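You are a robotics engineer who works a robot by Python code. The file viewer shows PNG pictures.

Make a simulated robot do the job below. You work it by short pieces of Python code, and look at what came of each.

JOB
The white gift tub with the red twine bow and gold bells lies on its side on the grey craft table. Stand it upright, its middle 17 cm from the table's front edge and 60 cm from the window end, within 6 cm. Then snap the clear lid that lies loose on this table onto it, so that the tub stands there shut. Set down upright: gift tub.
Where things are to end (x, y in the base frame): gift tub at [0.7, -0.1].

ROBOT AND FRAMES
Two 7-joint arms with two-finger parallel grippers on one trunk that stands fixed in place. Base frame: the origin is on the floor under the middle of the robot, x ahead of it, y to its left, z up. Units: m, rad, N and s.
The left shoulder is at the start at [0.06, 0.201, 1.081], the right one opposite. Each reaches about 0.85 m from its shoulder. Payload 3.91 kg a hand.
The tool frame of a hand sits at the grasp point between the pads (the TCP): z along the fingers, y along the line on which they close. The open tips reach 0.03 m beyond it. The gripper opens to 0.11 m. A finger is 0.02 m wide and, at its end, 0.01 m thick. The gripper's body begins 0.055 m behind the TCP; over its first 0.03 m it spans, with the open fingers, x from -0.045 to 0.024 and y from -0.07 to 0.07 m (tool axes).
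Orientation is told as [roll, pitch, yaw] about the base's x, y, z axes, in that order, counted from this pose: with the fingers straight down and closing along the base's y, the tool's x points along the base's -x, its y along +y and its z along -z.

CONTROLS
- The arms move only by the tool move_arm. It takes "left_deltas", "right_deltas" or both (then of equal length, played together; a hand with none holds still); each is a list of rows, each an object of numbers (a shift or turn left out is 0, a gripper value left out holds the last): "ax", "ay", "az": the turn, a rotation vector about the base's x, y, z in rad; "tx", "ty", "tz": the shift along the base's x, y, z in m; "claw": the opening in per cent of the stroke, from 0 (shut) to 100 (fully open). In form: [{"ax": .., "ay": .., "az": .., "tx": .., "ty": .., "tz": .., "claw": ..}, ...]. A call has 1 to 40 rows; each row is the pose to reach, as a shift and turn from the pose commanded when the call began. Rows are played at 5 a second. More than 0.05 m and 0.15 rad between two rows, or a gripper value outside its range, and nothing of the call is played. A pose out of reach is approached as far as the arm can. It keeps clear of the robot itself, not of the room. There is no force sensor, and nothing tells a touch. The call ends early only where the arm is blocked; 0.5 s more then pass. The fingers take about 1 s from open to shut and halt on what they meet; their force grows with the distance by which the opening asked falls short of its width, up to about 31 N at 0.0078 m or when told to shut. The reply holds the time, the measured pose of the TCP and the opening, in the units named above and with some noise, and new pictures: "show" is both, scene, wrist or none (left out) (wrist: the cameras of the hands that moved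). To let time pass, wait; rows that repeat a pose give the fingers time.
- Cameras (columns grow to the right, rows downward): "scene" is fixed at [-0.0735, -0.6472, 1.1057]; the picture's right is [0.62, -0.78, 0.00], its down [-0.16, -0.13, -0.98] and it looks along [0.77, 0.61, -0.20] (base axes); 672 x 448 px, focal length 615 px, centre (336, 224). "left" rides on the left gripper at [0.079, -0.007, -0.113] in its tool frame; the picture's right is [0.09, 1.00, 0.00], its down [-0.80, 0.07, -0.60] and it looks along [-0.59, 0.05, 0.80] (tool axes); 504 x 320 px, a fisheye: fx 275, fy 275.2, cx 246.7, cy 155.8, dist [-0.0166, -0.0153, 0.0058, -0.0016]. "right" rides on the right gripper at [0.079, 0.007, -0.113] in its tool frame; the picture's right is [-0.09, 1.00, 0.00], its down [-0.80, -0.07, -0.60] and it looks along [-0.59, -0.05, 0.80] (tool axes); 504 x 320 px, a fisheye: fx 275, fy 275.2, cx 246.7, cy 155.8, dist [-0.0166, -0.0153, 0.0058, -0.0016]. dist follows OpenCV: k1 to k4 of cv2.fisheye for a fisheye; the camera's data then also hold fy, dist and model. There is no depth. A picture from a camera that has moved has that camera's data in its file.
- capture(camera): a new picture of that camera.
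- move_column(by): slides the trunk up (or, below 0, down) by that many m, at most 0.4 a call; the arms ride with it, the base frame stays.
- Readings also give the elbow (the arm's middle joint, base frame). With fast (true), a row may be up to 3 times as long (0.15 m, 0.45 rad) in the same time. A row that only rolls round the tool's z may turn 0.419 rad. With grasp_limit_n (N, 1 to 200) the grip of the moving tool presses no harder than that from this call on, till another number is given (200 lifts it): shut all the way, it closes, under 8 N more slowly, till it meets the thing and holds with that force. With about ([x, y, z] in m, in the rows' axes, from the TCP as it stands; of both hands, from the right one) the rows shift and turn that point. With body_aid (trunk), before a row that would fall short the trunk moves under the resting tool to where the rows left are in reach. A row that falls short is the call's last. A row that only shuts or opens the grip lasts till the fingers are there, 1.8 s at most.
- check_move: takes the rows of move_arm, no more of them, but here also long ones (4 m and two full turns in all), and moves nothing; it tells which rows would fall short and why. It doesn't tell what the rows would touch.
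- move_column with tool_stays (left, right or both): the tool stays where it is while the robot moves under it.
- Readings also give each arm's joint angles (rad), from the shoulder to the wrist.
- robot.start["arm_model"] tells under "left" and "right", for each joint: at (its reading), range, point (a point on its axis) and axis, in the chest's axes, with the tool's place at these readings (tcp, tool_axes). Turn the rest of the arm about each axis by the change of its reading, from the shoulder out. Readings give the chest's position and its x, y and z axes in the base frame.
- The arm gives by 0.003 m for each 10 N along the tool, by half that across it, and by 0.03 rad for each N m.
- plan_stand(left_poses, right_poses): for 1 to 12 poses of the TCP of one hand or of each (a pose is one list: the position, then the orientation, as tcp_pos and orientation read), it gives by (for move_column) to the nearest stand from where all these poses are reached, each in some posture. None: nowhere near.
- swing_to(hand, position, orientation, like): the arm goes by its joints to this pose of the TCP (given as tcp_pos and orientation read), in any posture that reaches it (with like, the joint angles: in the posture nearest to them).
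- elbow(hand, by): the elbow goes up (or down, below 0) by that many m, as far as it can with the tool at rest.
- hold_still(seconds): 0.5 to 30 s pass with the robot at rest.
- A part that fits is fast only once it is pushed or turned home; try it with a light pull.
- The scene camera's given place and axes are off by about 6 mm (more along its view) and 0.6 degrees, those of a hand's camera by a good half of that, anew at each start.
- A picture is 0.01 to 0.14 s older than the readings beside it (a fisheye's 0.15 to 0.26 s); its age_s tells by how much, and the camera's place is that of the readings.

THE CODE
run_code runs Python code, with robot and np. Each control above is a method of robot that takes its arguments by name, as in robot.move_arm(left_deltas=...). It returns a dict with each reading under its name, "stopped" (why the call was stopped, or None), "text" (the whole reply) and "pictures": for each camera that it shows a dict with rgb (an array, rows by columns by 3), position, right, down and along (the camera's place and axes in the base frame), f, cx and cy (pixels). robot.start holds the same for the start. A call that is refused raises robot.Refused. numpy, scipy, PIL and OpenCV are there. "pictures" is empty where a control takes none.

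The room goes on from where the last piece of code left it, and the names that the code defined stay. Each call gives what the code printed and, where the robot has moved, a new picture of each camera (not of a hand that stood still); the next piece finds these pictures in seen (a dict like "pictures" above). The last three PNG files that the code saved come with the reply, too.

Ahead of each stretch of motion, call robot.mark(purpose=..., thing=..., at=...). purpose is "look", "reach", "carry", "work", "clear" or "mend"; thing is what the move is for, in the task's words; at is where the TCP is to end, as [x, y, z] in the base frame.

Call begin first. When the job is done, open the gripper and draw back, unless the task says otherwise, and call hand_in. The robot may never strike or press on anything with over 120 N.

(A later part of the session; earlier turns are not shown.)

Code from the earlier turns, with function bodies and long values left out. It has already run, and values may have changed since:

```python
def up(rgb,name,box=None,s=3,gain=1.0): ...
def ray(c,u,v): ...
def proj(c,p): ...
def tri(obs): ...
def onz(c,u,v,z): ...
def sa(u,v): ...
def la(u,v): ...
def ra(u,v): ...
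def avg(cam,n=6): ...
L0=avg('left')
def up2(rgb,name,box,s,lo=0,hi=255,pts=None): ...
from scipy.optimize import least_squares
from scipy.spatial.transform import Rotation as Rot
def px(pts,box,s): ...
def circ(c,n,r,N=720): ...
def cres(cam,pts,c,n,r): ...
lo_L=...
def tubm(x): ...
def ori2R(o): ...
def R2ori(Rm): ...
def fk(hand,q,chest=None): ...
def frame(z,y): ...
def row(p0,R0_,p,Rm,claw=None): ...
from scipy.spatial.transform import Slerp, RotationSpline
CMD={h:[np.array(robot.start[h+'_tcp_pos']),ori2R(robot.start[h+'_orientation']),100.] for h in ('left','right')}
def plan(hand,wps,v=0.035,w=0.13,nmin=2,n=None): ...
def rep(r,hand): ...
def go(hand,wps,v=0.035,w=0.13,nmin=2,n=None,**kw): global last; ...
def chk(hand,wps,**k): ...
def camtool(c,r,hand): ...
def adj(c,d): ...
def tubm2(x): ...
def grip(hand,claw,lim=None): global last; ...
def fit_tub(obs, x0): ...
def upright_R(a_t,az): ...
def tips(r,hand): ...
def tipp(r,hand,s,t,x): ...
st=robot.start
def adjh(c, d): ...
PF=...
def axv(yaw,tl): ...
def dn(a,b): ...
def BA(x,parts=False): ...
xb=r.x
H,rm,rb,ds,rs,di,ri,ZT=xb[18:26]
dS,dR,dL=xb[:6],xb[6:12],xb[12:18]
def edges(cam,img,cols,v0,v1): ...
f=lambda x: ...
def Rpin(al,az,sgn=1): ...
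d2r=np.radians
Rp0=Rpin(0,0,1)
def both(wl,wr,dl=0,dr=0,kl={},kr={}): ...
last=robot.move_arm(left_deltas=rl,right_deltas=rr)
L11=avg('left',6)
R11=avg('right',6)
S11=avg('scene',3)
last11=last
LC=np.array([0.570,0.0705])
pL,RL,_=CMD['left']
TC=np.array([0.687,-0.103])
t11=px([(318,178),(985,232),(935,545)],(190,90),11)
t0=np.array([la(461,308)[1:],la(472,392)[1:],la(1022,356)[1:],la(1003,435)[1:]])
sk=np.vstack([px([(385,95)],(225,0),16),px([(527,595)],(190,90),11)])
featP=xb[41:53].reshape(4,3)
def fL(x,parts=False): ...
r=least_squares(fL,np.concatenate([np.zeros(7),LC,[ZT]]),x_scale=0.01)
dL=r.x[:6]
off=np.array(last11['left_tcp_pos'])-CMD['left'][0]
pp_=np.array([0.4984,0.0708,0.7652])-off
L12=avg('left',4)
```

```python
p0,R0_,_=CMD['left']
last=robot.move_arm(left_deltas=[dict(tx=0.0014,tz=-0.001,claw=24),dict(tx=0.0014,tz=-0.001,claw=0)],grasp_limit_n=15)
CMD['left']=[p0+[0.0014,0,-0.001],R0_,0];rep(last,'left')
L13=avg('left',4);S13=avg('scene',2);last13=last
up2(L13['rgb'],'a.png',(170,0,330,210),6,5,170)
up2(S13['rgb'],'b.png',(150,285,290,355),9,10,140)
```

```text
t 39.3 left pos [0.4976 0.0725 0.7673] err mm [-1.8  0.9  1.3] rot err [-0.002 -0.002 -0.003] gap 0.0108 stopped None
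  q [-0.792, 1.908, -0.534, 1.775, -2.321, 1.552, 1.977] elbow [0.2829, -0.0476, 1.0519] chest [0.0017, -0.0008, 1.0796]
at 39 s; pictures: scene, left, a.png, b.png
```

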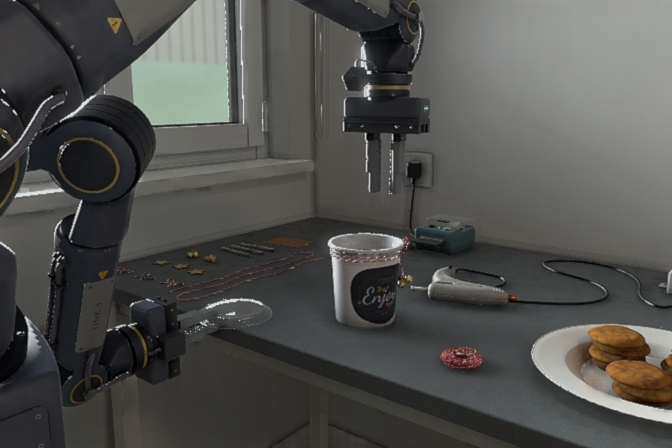

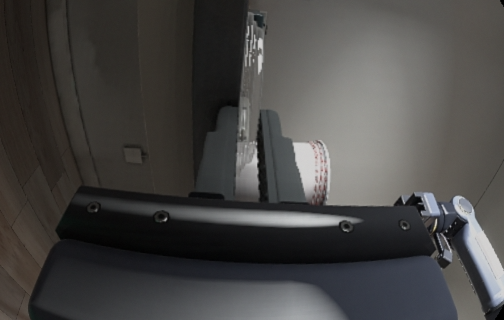

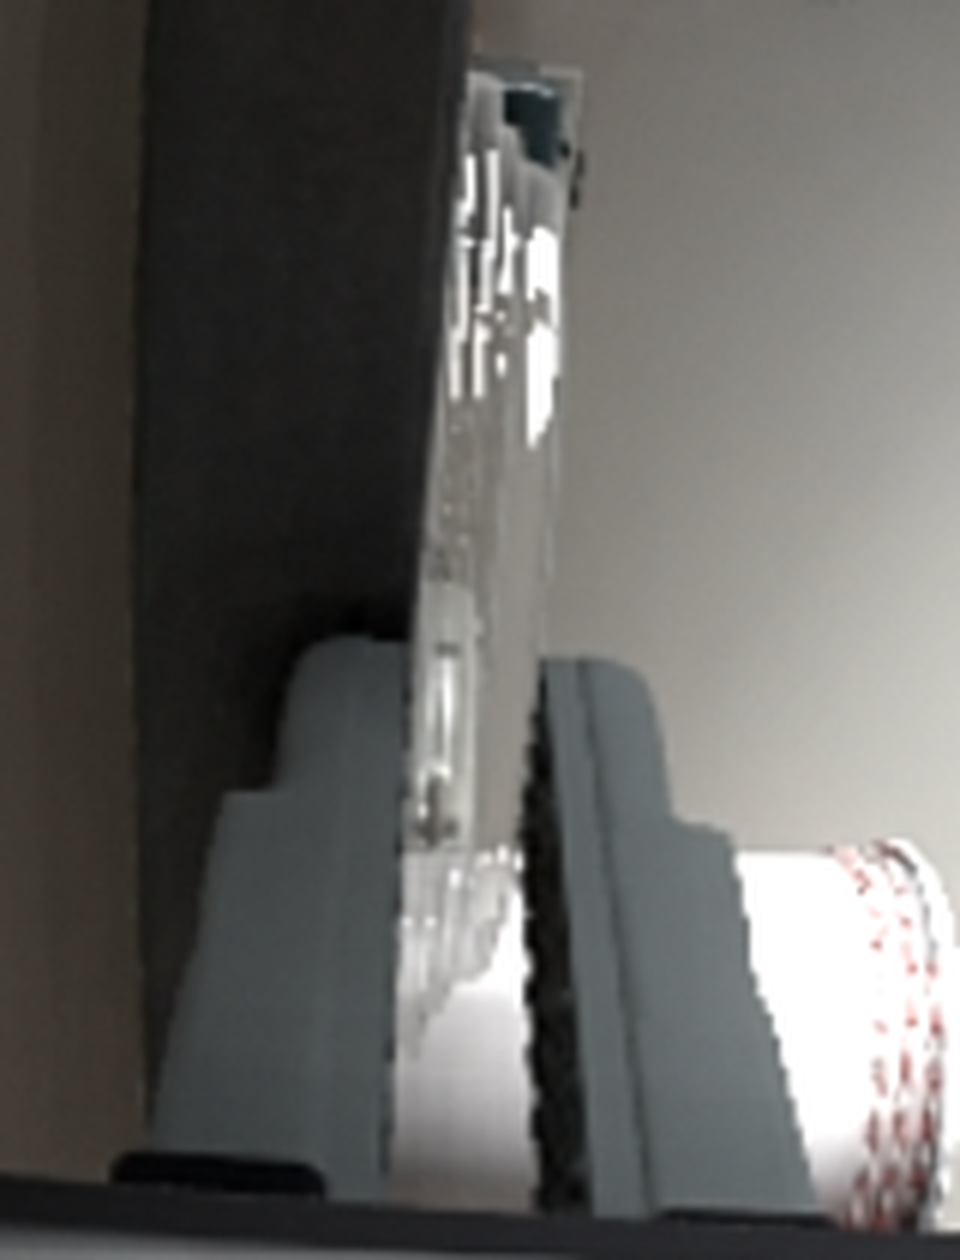

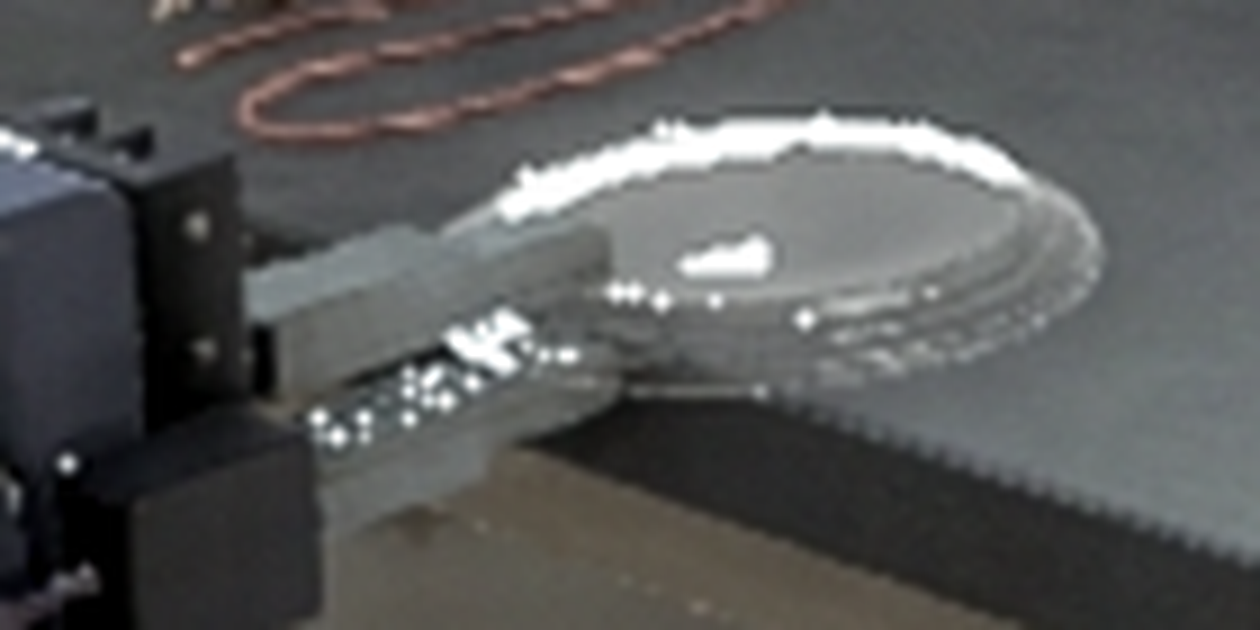

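```python
p0,R0_,_=CMD['left']
robot.mark(purpose='carry',thing='clear lid',at=[0.625,-0.068,0.90])
go('left',[(p0+[0,0,0.03],R0_)],n=6)
L14=avg('left',4);S14=avg('scene',2);last14=last
up2(L14['rgb'],'a.png',(150,0,330,210),6,5,170)
up2(S14['rgb'],'b.png',(150,270,290,345),9,10,140)
```

```text
6 rows
t 40.8 left pos [0.5003 0.0715 0.7965] err mm [ 0.9 -0.1  0.5] rot err [ 0.003 -0.003 -0.002] gap 0.0067 stopped None
  q [-0.826, 1.826, -0.545, 1.866, -2.34, 1.543, 1.988] elbow [0.2823, -0.0542, 1.0784] chest [0.0018, -0.0008, 1.0795]
at 41 s; pictures: scene, left, a.png, b.png
```

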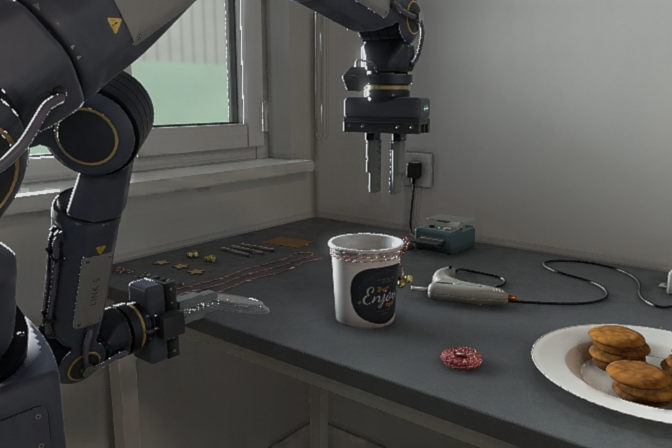

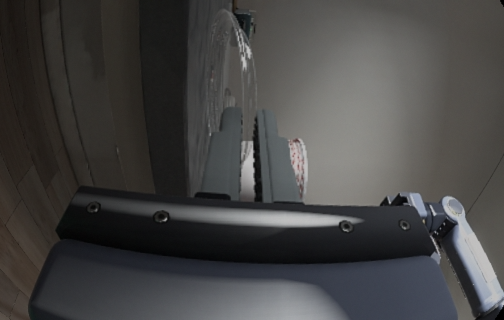

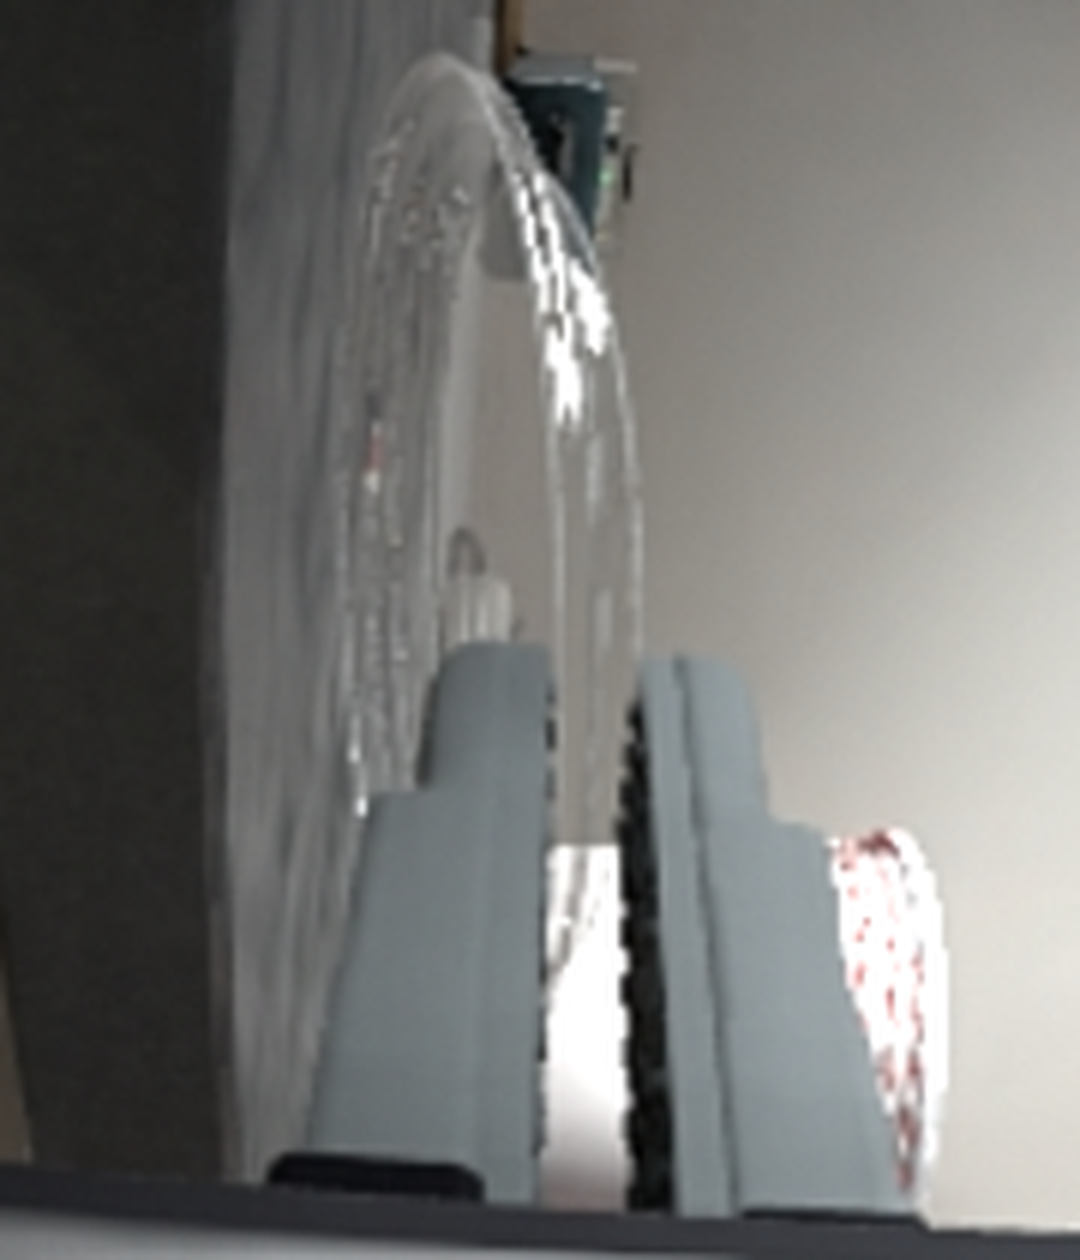

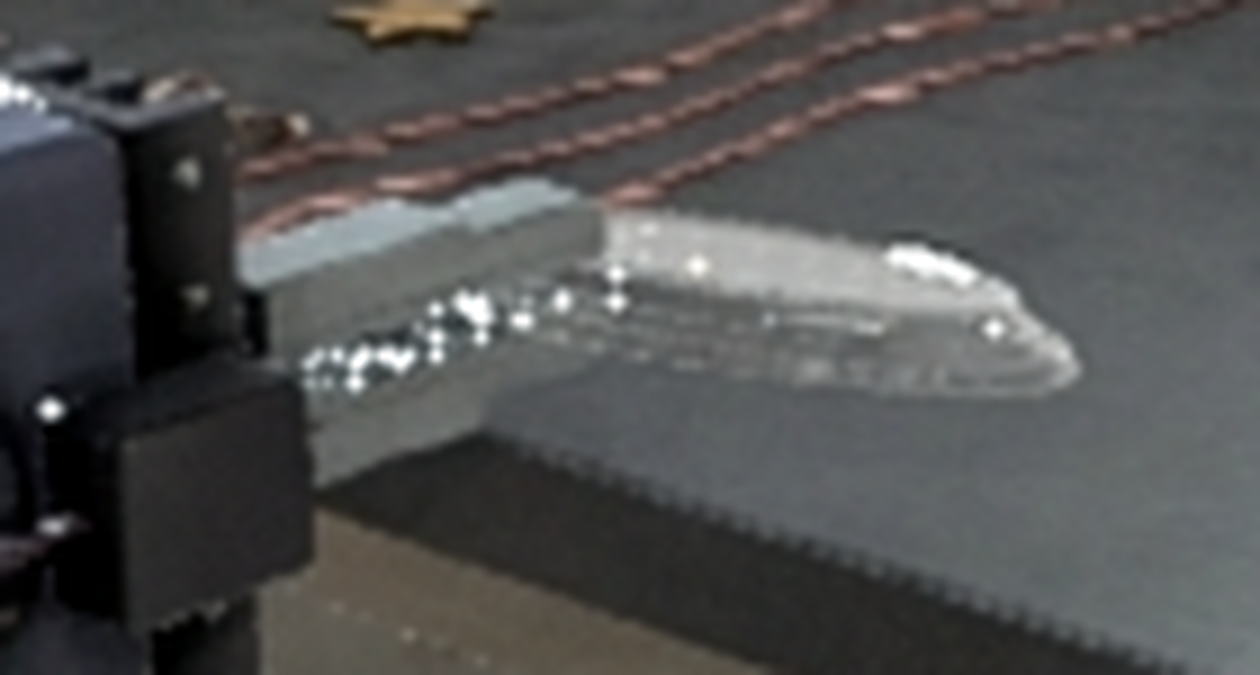

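```python
RLID=0.0605
def fit_lid(obs,c0,n0):
    # obs: (cam, pts, radius, height, sigma); c0 centre of the skirt's lower edge, n0 the lid's up
    n0=np.array(n0,float);n0/=np.linalg.norm(n0);t1=np.cross(n0,[0.3,0.5,0.1]);t1/=np.linalg.norm(t1);B0=np.stack([t1,np.cross(n0,t1)],1)
    un=lambda x:(x[:3],Rot.from_rotvec(B0@x[3:5]).apply(n0))
    def f(x):
        c,n=un(x);return np.concatenate([cres(cam,p,c+n*h,n,r_)/sg for cam,p,r_,h,sg in obs])
    r=least_squares(f,np.concatenate([c0,[0,0]]),x_scale=0.01,loss='soft_l1');print('res',np.abs(r.fun).mean().round(2));return un(r.x)
def show_lid(cam,c,n,N=70): return [proj(cam,circ(c+n*h,n,r_,N)) for r_,h in [(RLID,0),(0.0535,0.007),(0.048,0.0115)]]
k14=px([(445,55),(400,92),(365,180),(345,330),(340,500),(350,700),(360,810),(485,92),(520,200),(543,320),(555,480),(557,640),(550,980)],(150,0),6)
d14=px([(600,285),(625,370),(638,480),(642,600)],(150,0),6)
k14s=px([(1080,368),(1040,394),(940,397),(820,388),(700,368),(600,345)],(150,270),9)
Lx=adjh(L14,dL);Sx=adjh(S14,dS)
c,n=fit_lid([(Lx,k14,RLID,0.0005,1),(Lx,d14,0.048,0.0112,1),(Sx,k14s,RLID,0,0.7)],[0.568,0.07,0.776],[0.26,0,0.96])
def in_tool(c,n,r,hand='left'):
    Rm=ori2R(r[hand+'_orientation']);p=np.array(r[hand+'_tcp_pos']);return Rm.T@(c-p),Rm.T@n
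ct,nt=in_tool(c,n,last14);print(c,n,'tool',ct,nt,'theta',np.degrees(np.arctan2(nt[2],nt[1])),'lowest',circ(c,n,RLID)[:,2].min())
q=circ(ct,nt,RLID);print('near edge in tool',q[np.argmin(q[:,2])])
up2(L14['rgb'],'a.png',(150,0,330,210),6,5,170,show_lid(Lx,c,n))
up2(S14['rgb'],'b.png',(150,270,290,345),9,10,140,show_lid(Sx,c,n))
```

```text
res 0.65
[0.56673225 0.07214036 0.77575377] [ 0.28273948 -0.00196422  0.95919473] tool [ 0.00072451 -0.02096122  0.06636386] [0.00153644 0.9582837  0.28581461] theta 16.607567979204454 lowest 0.7586476345000801
near edge in tool [ 0.00075224 -0.00366945  0.00838762]
at 41 s; pictures: a.png, b.png
```

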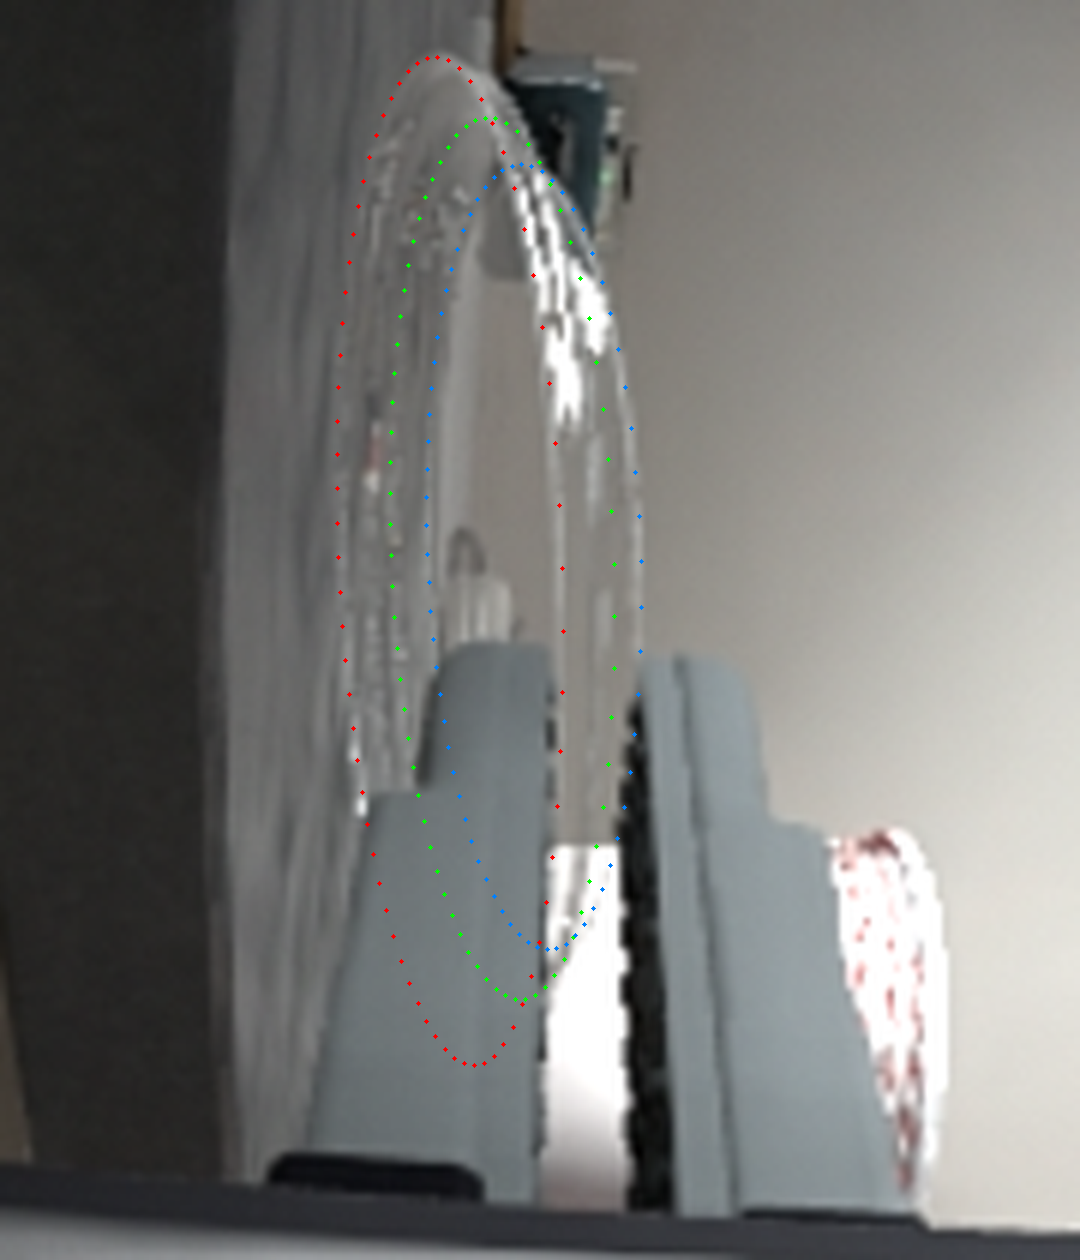

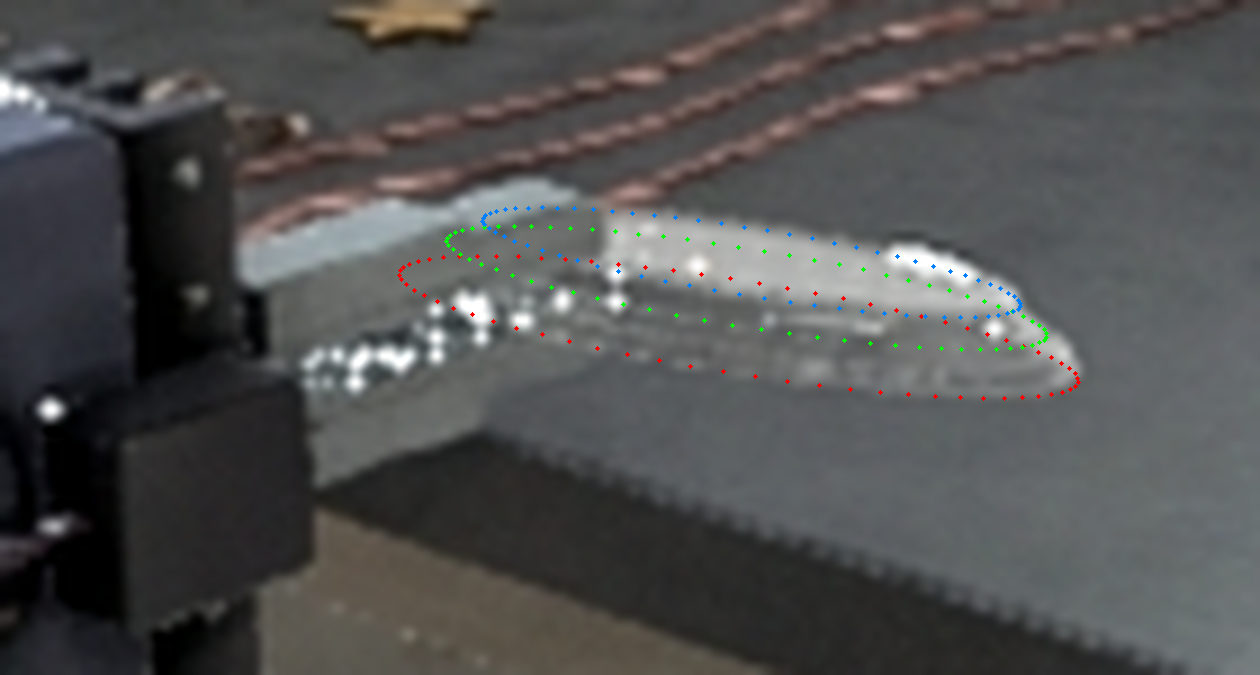

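```python
p0,R0_,_=CMD['left']
wps=[(p0+[0.002,0,0.003],Rpin(d2r(9),0)),(p0+[0.006,0,0.022],Rpin(d2r(17),0)),(p0+[0.010,-0.002,0.055],Rpin(d2r(19),d2r(-3)))]
chk('left',wps,v=0.015,w=0.05)
go('left',wps,v=0.015,w=0.05)
L15=avg('left',4);S15=avg('scene',2);last15=last
up2(L15['rgb'],'a.png',(150,0,330,210),6,5,190)
up2(S15['rgb'],'b.png',(150,225,290,310),9,10,160)
```

```text
11 every row is in reach
11 rows
t 43.4 left pos [0.5089 0.07   0.8492] err mm [-0.5  0.4 -1.8] rot err [-0.001 -0.003 -0.005] gap 0.0054 stopped None
  q [-0.829, 1.901, -0.63, 1.778, -2.218, 1.777, 2.049] elbow [0.2771, -0.0573, 1.0621] chest [0.0028, 0.0002, 1.081]
at 43 s; pictures: scene, left, a.png, b.png
```

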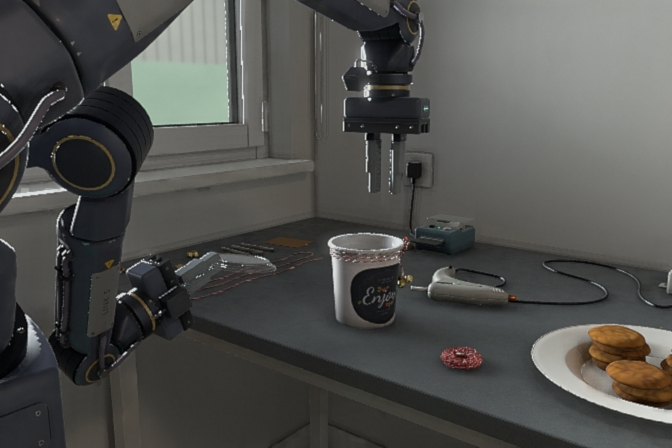

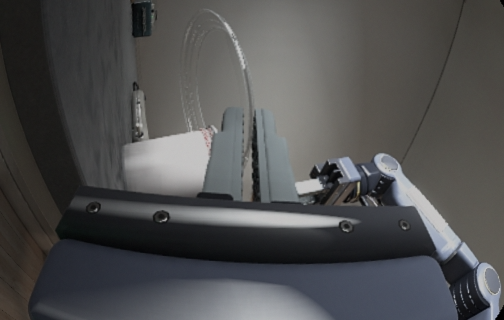

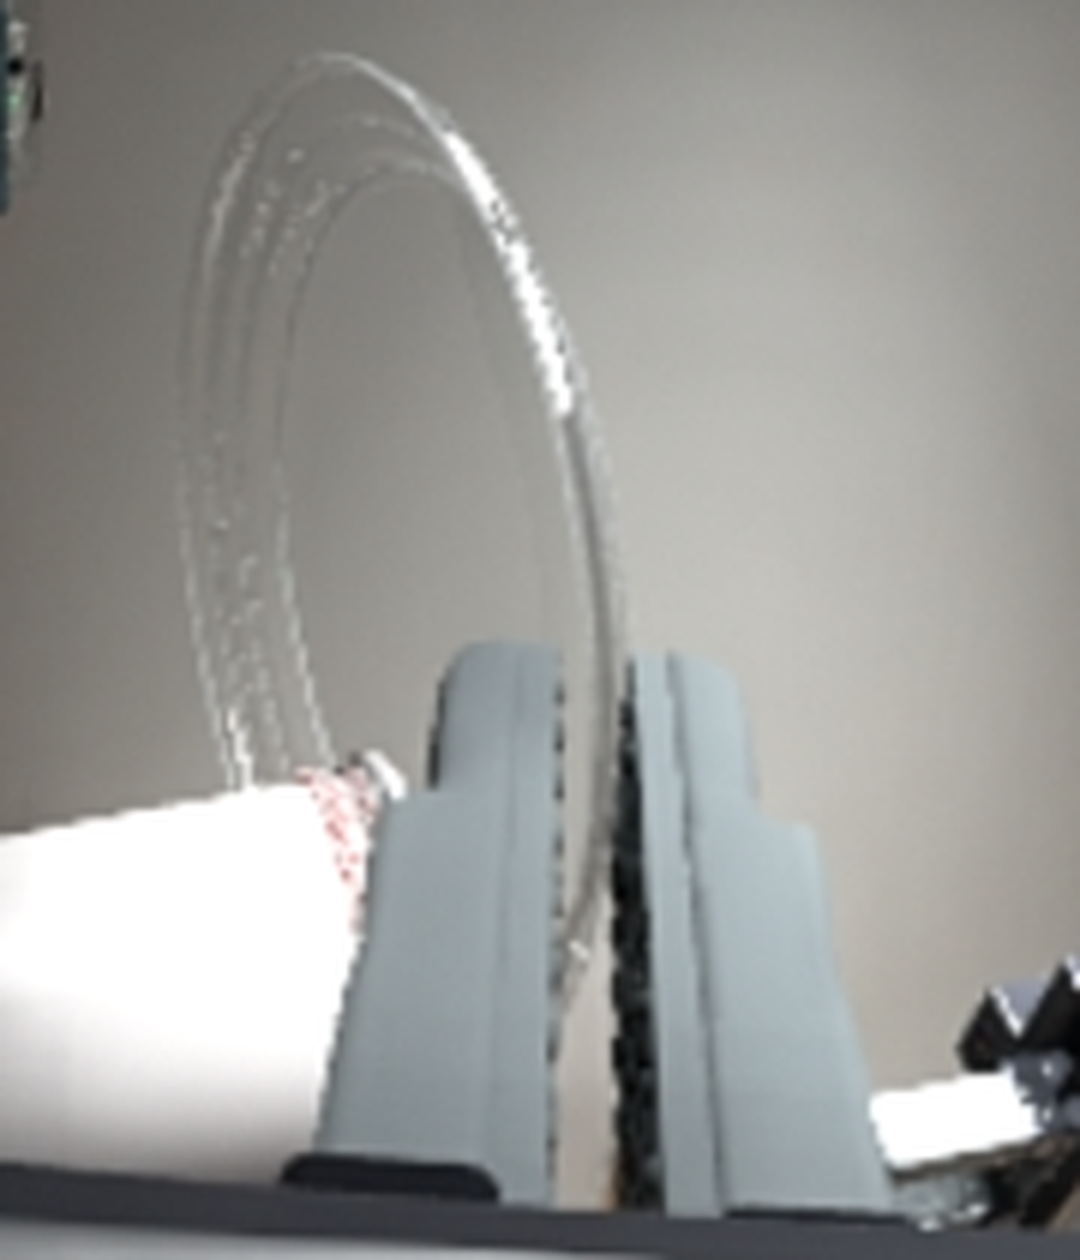

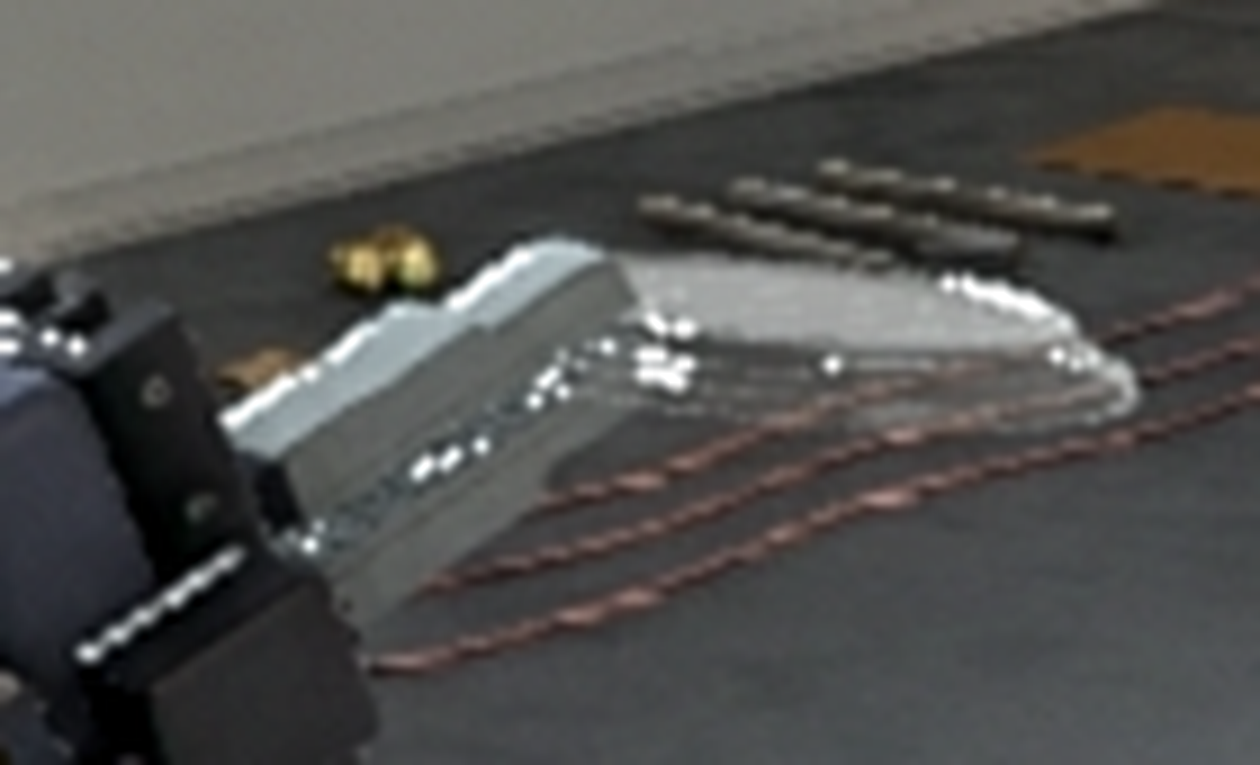

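```python
k15=px([(330,55),(285,78),(235,140),(200,230),(182,350),(180,470),(190,600),(210,720),(225,780),(380,75),(440,135),(570,480),(590,600),(600,720),(595,860),(570,960)],(150,0),6)
d15=px([(400,172),(345,200),(305,270),(287,360),(280,480),(287,590),(305,680),(328,755)],(150,0),6)
k15s=px([(1138,395),(1100,420),(1010,432),(860,428),(760,417),(660,405)],(150,225),9)
d15s=px([(640,255),(760,257),(880,270),(1000,292),(1075,325),(1020,350),(900,353),(780,345)],(150,225),9)
Lx=adjh(L15,dL);Sx=adjh(S15,dS)
c,n=fit_lid([(Lx,k15,RLID,0.0005,1),(Lx,d15,0.0475,0.011,1),(Sx,k15s,RLID,0,0.7),(Sx,d15s,0.048,0.0115,1)],[0.575,0.066,0.84],[0.15,0,0.98])
ct,nt=in_tool(c,n,last15);print(c,n,'tool',ct,nt,'theta',np.degrees(np.arctan2(nt[2],nt[1])))
q=circ(ct,nt,RLID);print('near edge in tool',q[np.argmin(q[:,2])])
up2(L15['rgb'],'a.png',(150,0,330,210),6,5,190,show_lid(Lx,c,n))
up2(S15['rgb'],'b.png',(315,220,425,335),10,10,240)
up2(R11['rgb'],'c.png',(225,30,370,170),8,20,255)
```

```text
res 0.36
[0.57643001 0.0650544  0.84181739] [ 0.17792062 -0.01196676  0.98397208] tool [-0.00106927 -0.02918266  0.06153448] [-0.002759    0.8710386   0.49120682] theta 29.420056522572125
near edge in tool [-0.0011634   0.0005352   0.00883638]
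at 43 s; pictures: a.png, b.png, c.png
```

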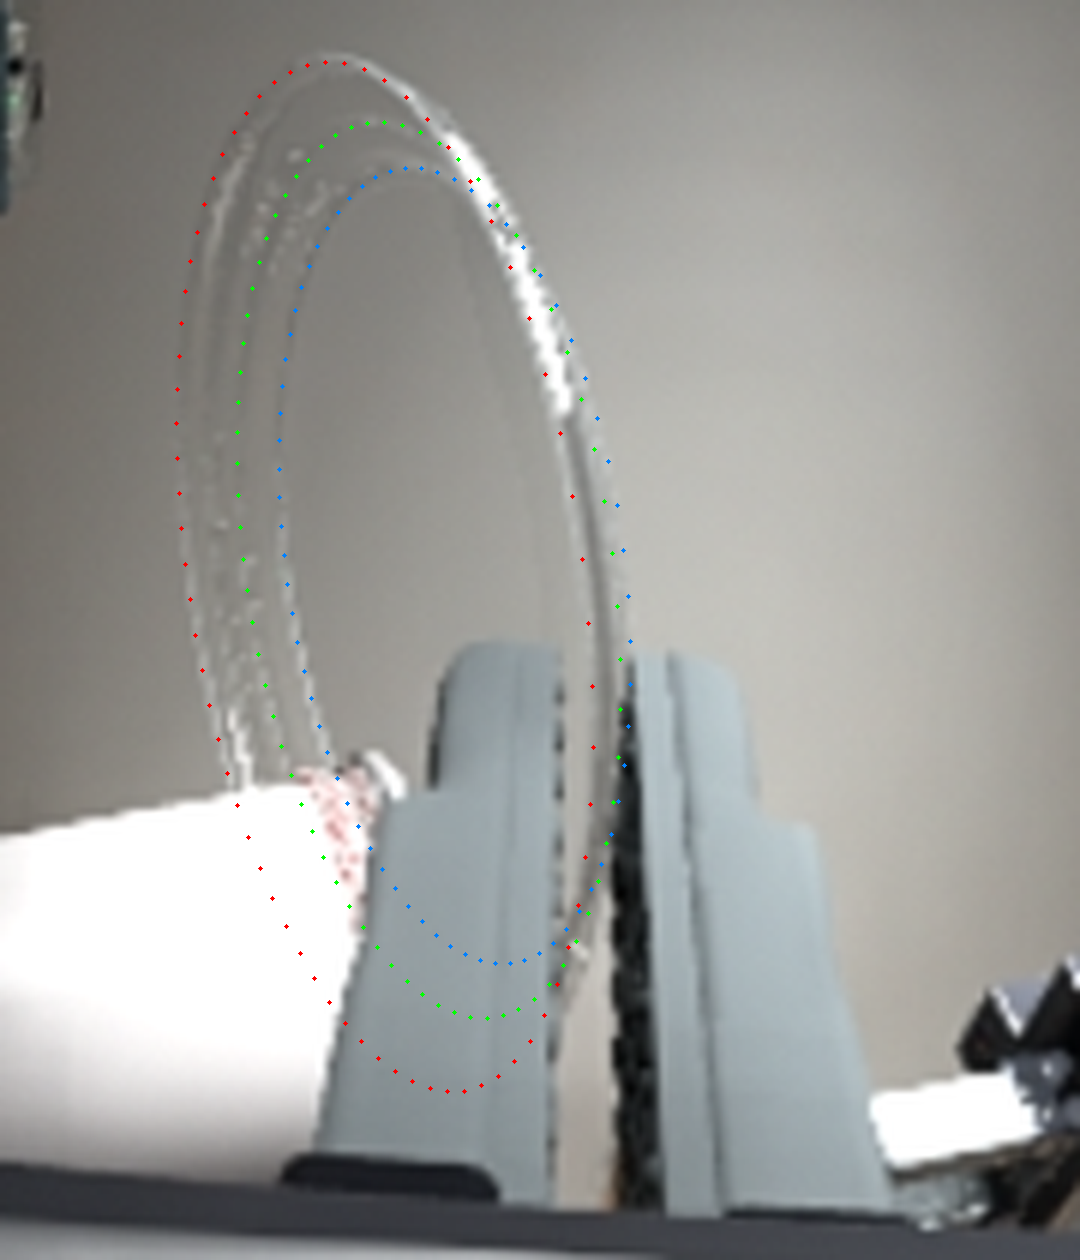

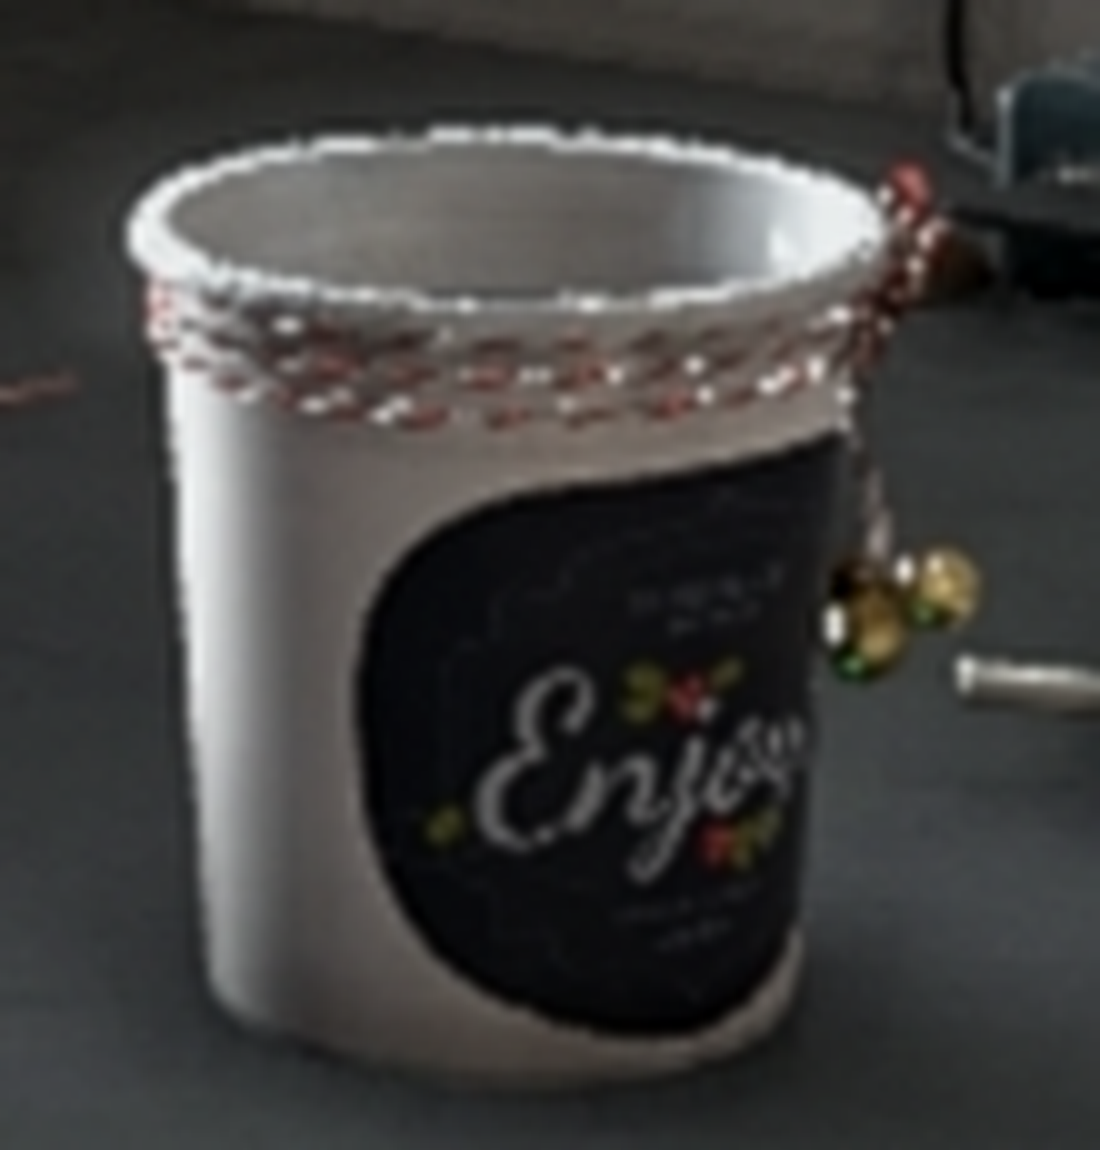

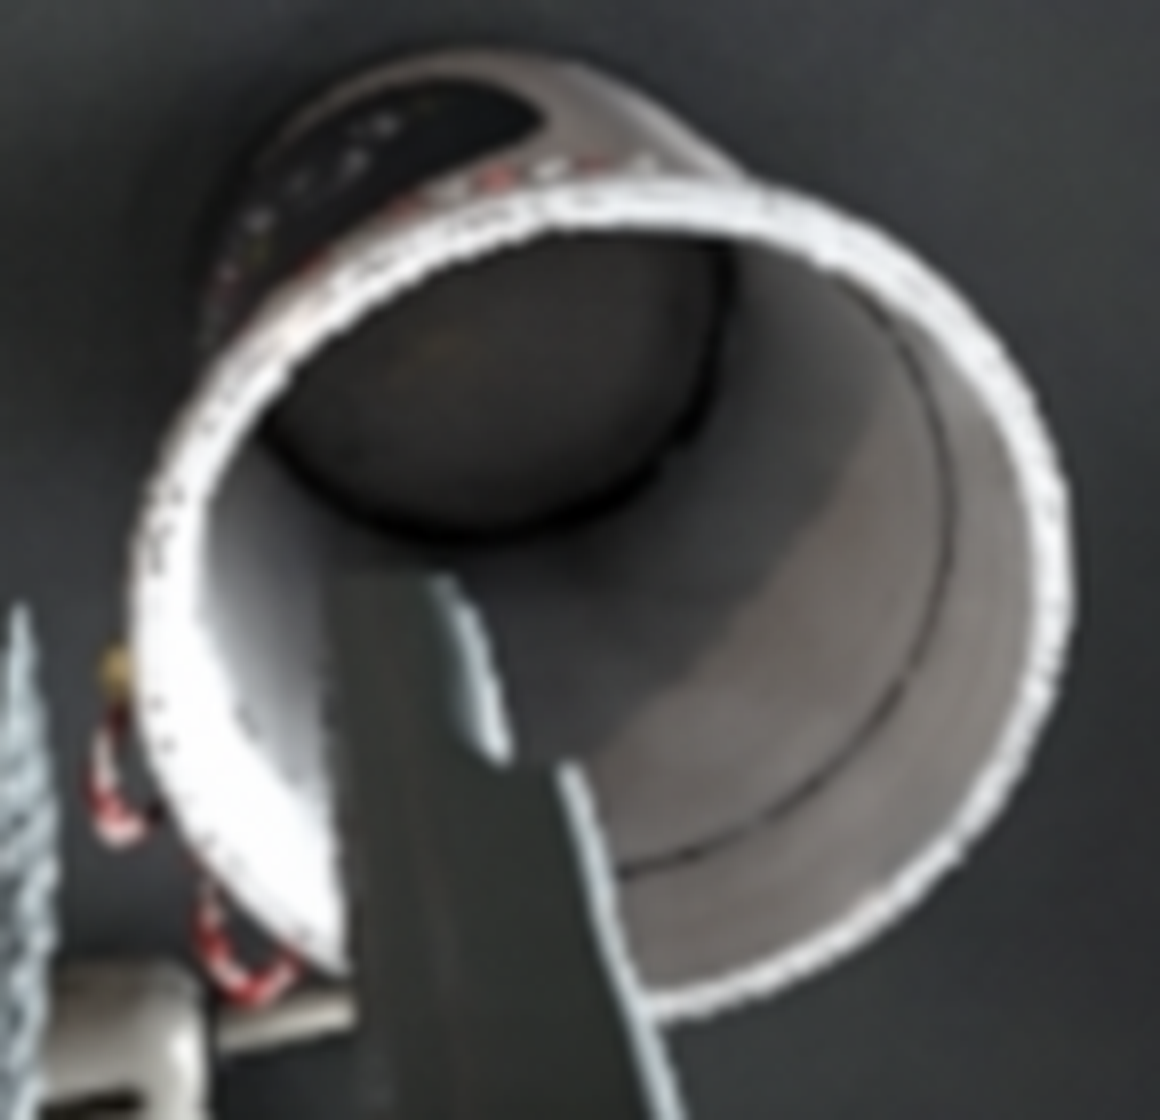

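```python
m11=px([(130,610),(145,490),(190,385),(270,295),(380,225),(760,182),(880,235),(980,325),(1050,440),(1076,570),(1062,700),(1010,810),(920,900),(800,975),(680,1017),(290,950),(200,865),(150,750)],(225,30),8)
s11=px([(850,285),(905,350),(940,440),(950,530),(935,620),(890,715),(820,785),(740,835),(630,873)],(225,30),8)
m15s=px([(128,238),(150,195),(230,155),(350,135),(500,127),(650,137),(780,163),(865,205),(890,245)],(315,220),10)
b15s=px([(212,990),(250,1030),(350,1070),(500,1090),(650,1080),(760,1035)],(315,220),10)
Rx=adjh(R11,dR);Sx=adjh(S15,dS);Z=[0,0,1]
f=lambda x:np.concatenate([cres(Rx,m11,x[:3],Z,x[3]),cres(Rx,s11,x[:3]-[0,0,ds],Z,rs),cres(Sx,m15s,x[:3]+[0,0,0.0015],Z,x[3]),cres(Sx,b15s,[x[0],x[1],ZT],Z,rb-0.001)*0.5])
r=least_squares(f,[0.687,-0.103,ZT+H,0.059],x_scale=0.01);print(r.x.round(4),np.abs(r.fun).mean(),r.fun.round(1))
TC=r.x[:2].copy();ZR=0.8865
AZ=d2r(-20);hdir=np.array([np.cos(AZ),np.sin(AZ),0]);ldir=np.array([-np.sin(AZ),np.cos(AZ),0])
def hand_for(far,beta,ct,nt):
    # tool pose that puts the lid's far lower edge at 'far', tilted by beta
    n=np.array([0,0,np.cos(beta)])+hdir*np.sin(beta);fw=hdir*np.cos(beta)-np.array([0,0,np.sin(beta)])
    ft=np.array([0,0,1.])-nt*nt[2];ft/=np.linalg.norm(ft)
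    Rm=np.stack([fw,n,np.cross(fw,n)],1)@np.stack([ft,nt,np.cross(ft,nt)],1).T
    return far-fw*RLID-Rm@ct,Rm
far=np.array([*TC,ZR-0.003])+hdir*(RLID+0.003)
pP,RP=hand_for(far,d2r(14),ct,nt);print(pP,np.degrees(np.arcsin(RP[2,2])))
p0,R0_,_=CMD['left'];sl=Slerp([0,1],Rot.from_matrix([R0_,RP]))
pH=pP+[0,0,0.018]
wps=[(p0*0.85+pH*0.15+[0,0,0.04],sl(0.25).as_matrix()),(p0*0.45+pH*0.55+[0,0,0.04],sl(0.7).as_matrix()),(pH,RP)]
rows,_=plan('left',wps,v=0.022)
for r_ in rows:
    Rr=Rot.from_rotvec([r_['ax'],r_['ay'],r_['az']]).as_matrix()@R0_;p=p0+[r_['tx'],r_['ty'],r_['tz']]
    q=circ(p+Rr@ct,Rr@nt,RLID,72);ins=np.linalg.norm(q[:,:2]-TC,axis=1)<0.075
    print(p.round(3),'lid low over tub',(q[ins,2].min()-ZR).round(3) if ins.any() else None,'body low',(p+Rr@np.array([0,-0.07,-0.085]))[2].round(3))
chk('left',wps,v=0.022)
```

```text
[ 0.6863 -0.1034  0.8836  0.059 ] 0.4654427766713 [-1.1  0.1  1.1  0.9  0.3 -0.  -0.2 -0.6 -0.2  0.1  0.9  1.1 -0.1 -0.6 -0.6 -0.1 -0.  -1.3 -0.9 -0.5 -0.7 -0.4  0.   0.5  0.1 -0.1 -0.   0.4 -0.6  0.5  0.7
  0.9  0.7  0.2 -0.8  0.4 -0.1 -0.5 -0.4 -0.3 -0.1 -0.3]
[ 0.6281682  -0.08101881  0.90990354] 15.419933546100394
[0.51  0.069 0.856] lid low over tub None body low 0.762
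[0.513 0.065 0.869] lid low over tub None body low 0.775
[0.52  0.056 0.889] lid low over tub None body low 0.795
[0.528 0.046 0.903] lid low over tub None body low 0.81
[0.538 0.033 0.915] lid low over tub None body low 0.822
[0.551 0.017 0.925] lid low over tub 0.017 body low 0.833
[ 0.564 -0.     0.931] lid low over tub 0.022 body low 0.84
[ 0.578 -0.017  0.933] lid low over tub 0.023 body low 0.842
[ 0.591 -0.033  0.933] lid low over tub 0.022 body low 0.842
[ 0.604 -0.05   0.932] lid low over tub 0.021 body low 0.842
[ 0.617 -0.067  0.931] lid low over tub 0.018 body low 0.84
[ 0.625 -0.078  0.929] lid low over tub 0.016 body low 0.839
[ 0.628 -0.081  0.928] lid low over tub 0.015 body low 0.838
13 every row is in reach
at 43 s; pictures: scene
```

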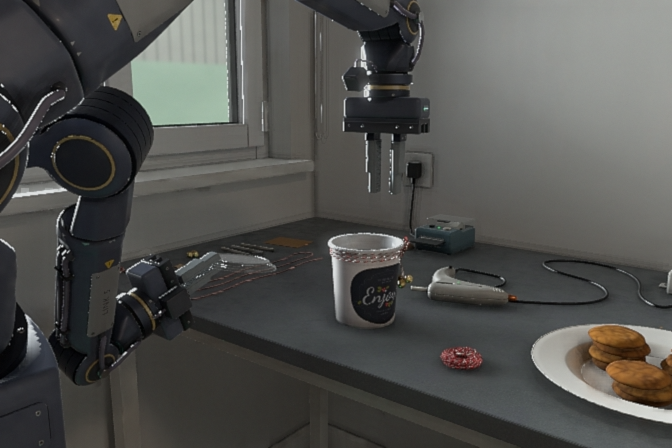

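```python
robot.mark(purpose='carry',thing='clear lid',at=pP.round(3).tolist())
go('left',wps,v=0.022)
L16=avg('left',6);S16=avg('scene',3);R16=avg('right',6);last16=last
Rm_=ori2R(last['left_orientation']);pm_=np.array(last['left_tcp_pos']);c=pm_+Rm_@ct;n=Rm_@nt;print(c,n)
rimc=circ([*TC,0.8836],Z,rm,90)
Lx=adjh(L16,dL);Sx=adjh(S16,dS);Rx=adjh(R16,dR)
up2(L16['rgb'],'a.png',(120,0,300,210),6,5,255,show_lid(Lx,c,n)+[proj(Lx,rimc)])
up2(S16['rgb'],'b.png',(300,195,425,275),11,10,220,show_lid(Sx,c,n))
up2(R16['rgb'],'c.png',(225,20,400,180),7,10,255,show_lid(Rx,c,n)+[proj(Rx,rimc)])
```

```text
13 rows
t 46.5 left pos [ 0.6283 -0.082   0.9274] err mm [ 0.1 -1.  -0.5] rot err [-0.    -0.001 -0.003] gap 0.0054 stopped None
  q [-0.915, 1.716, -0.794, 1.466, -2.58, 1.332, 1.939] elbow [0.2634, -0.0661, 1.1299] chest [0.0029, 0.0001, 1.081]
[ 0.69086786 -0.10624349  0.91570471] [ 0.22606294 -0.0831784   0.97055495]
at 46 s; pictures: scene, left, a.png, b.png, c.png
```

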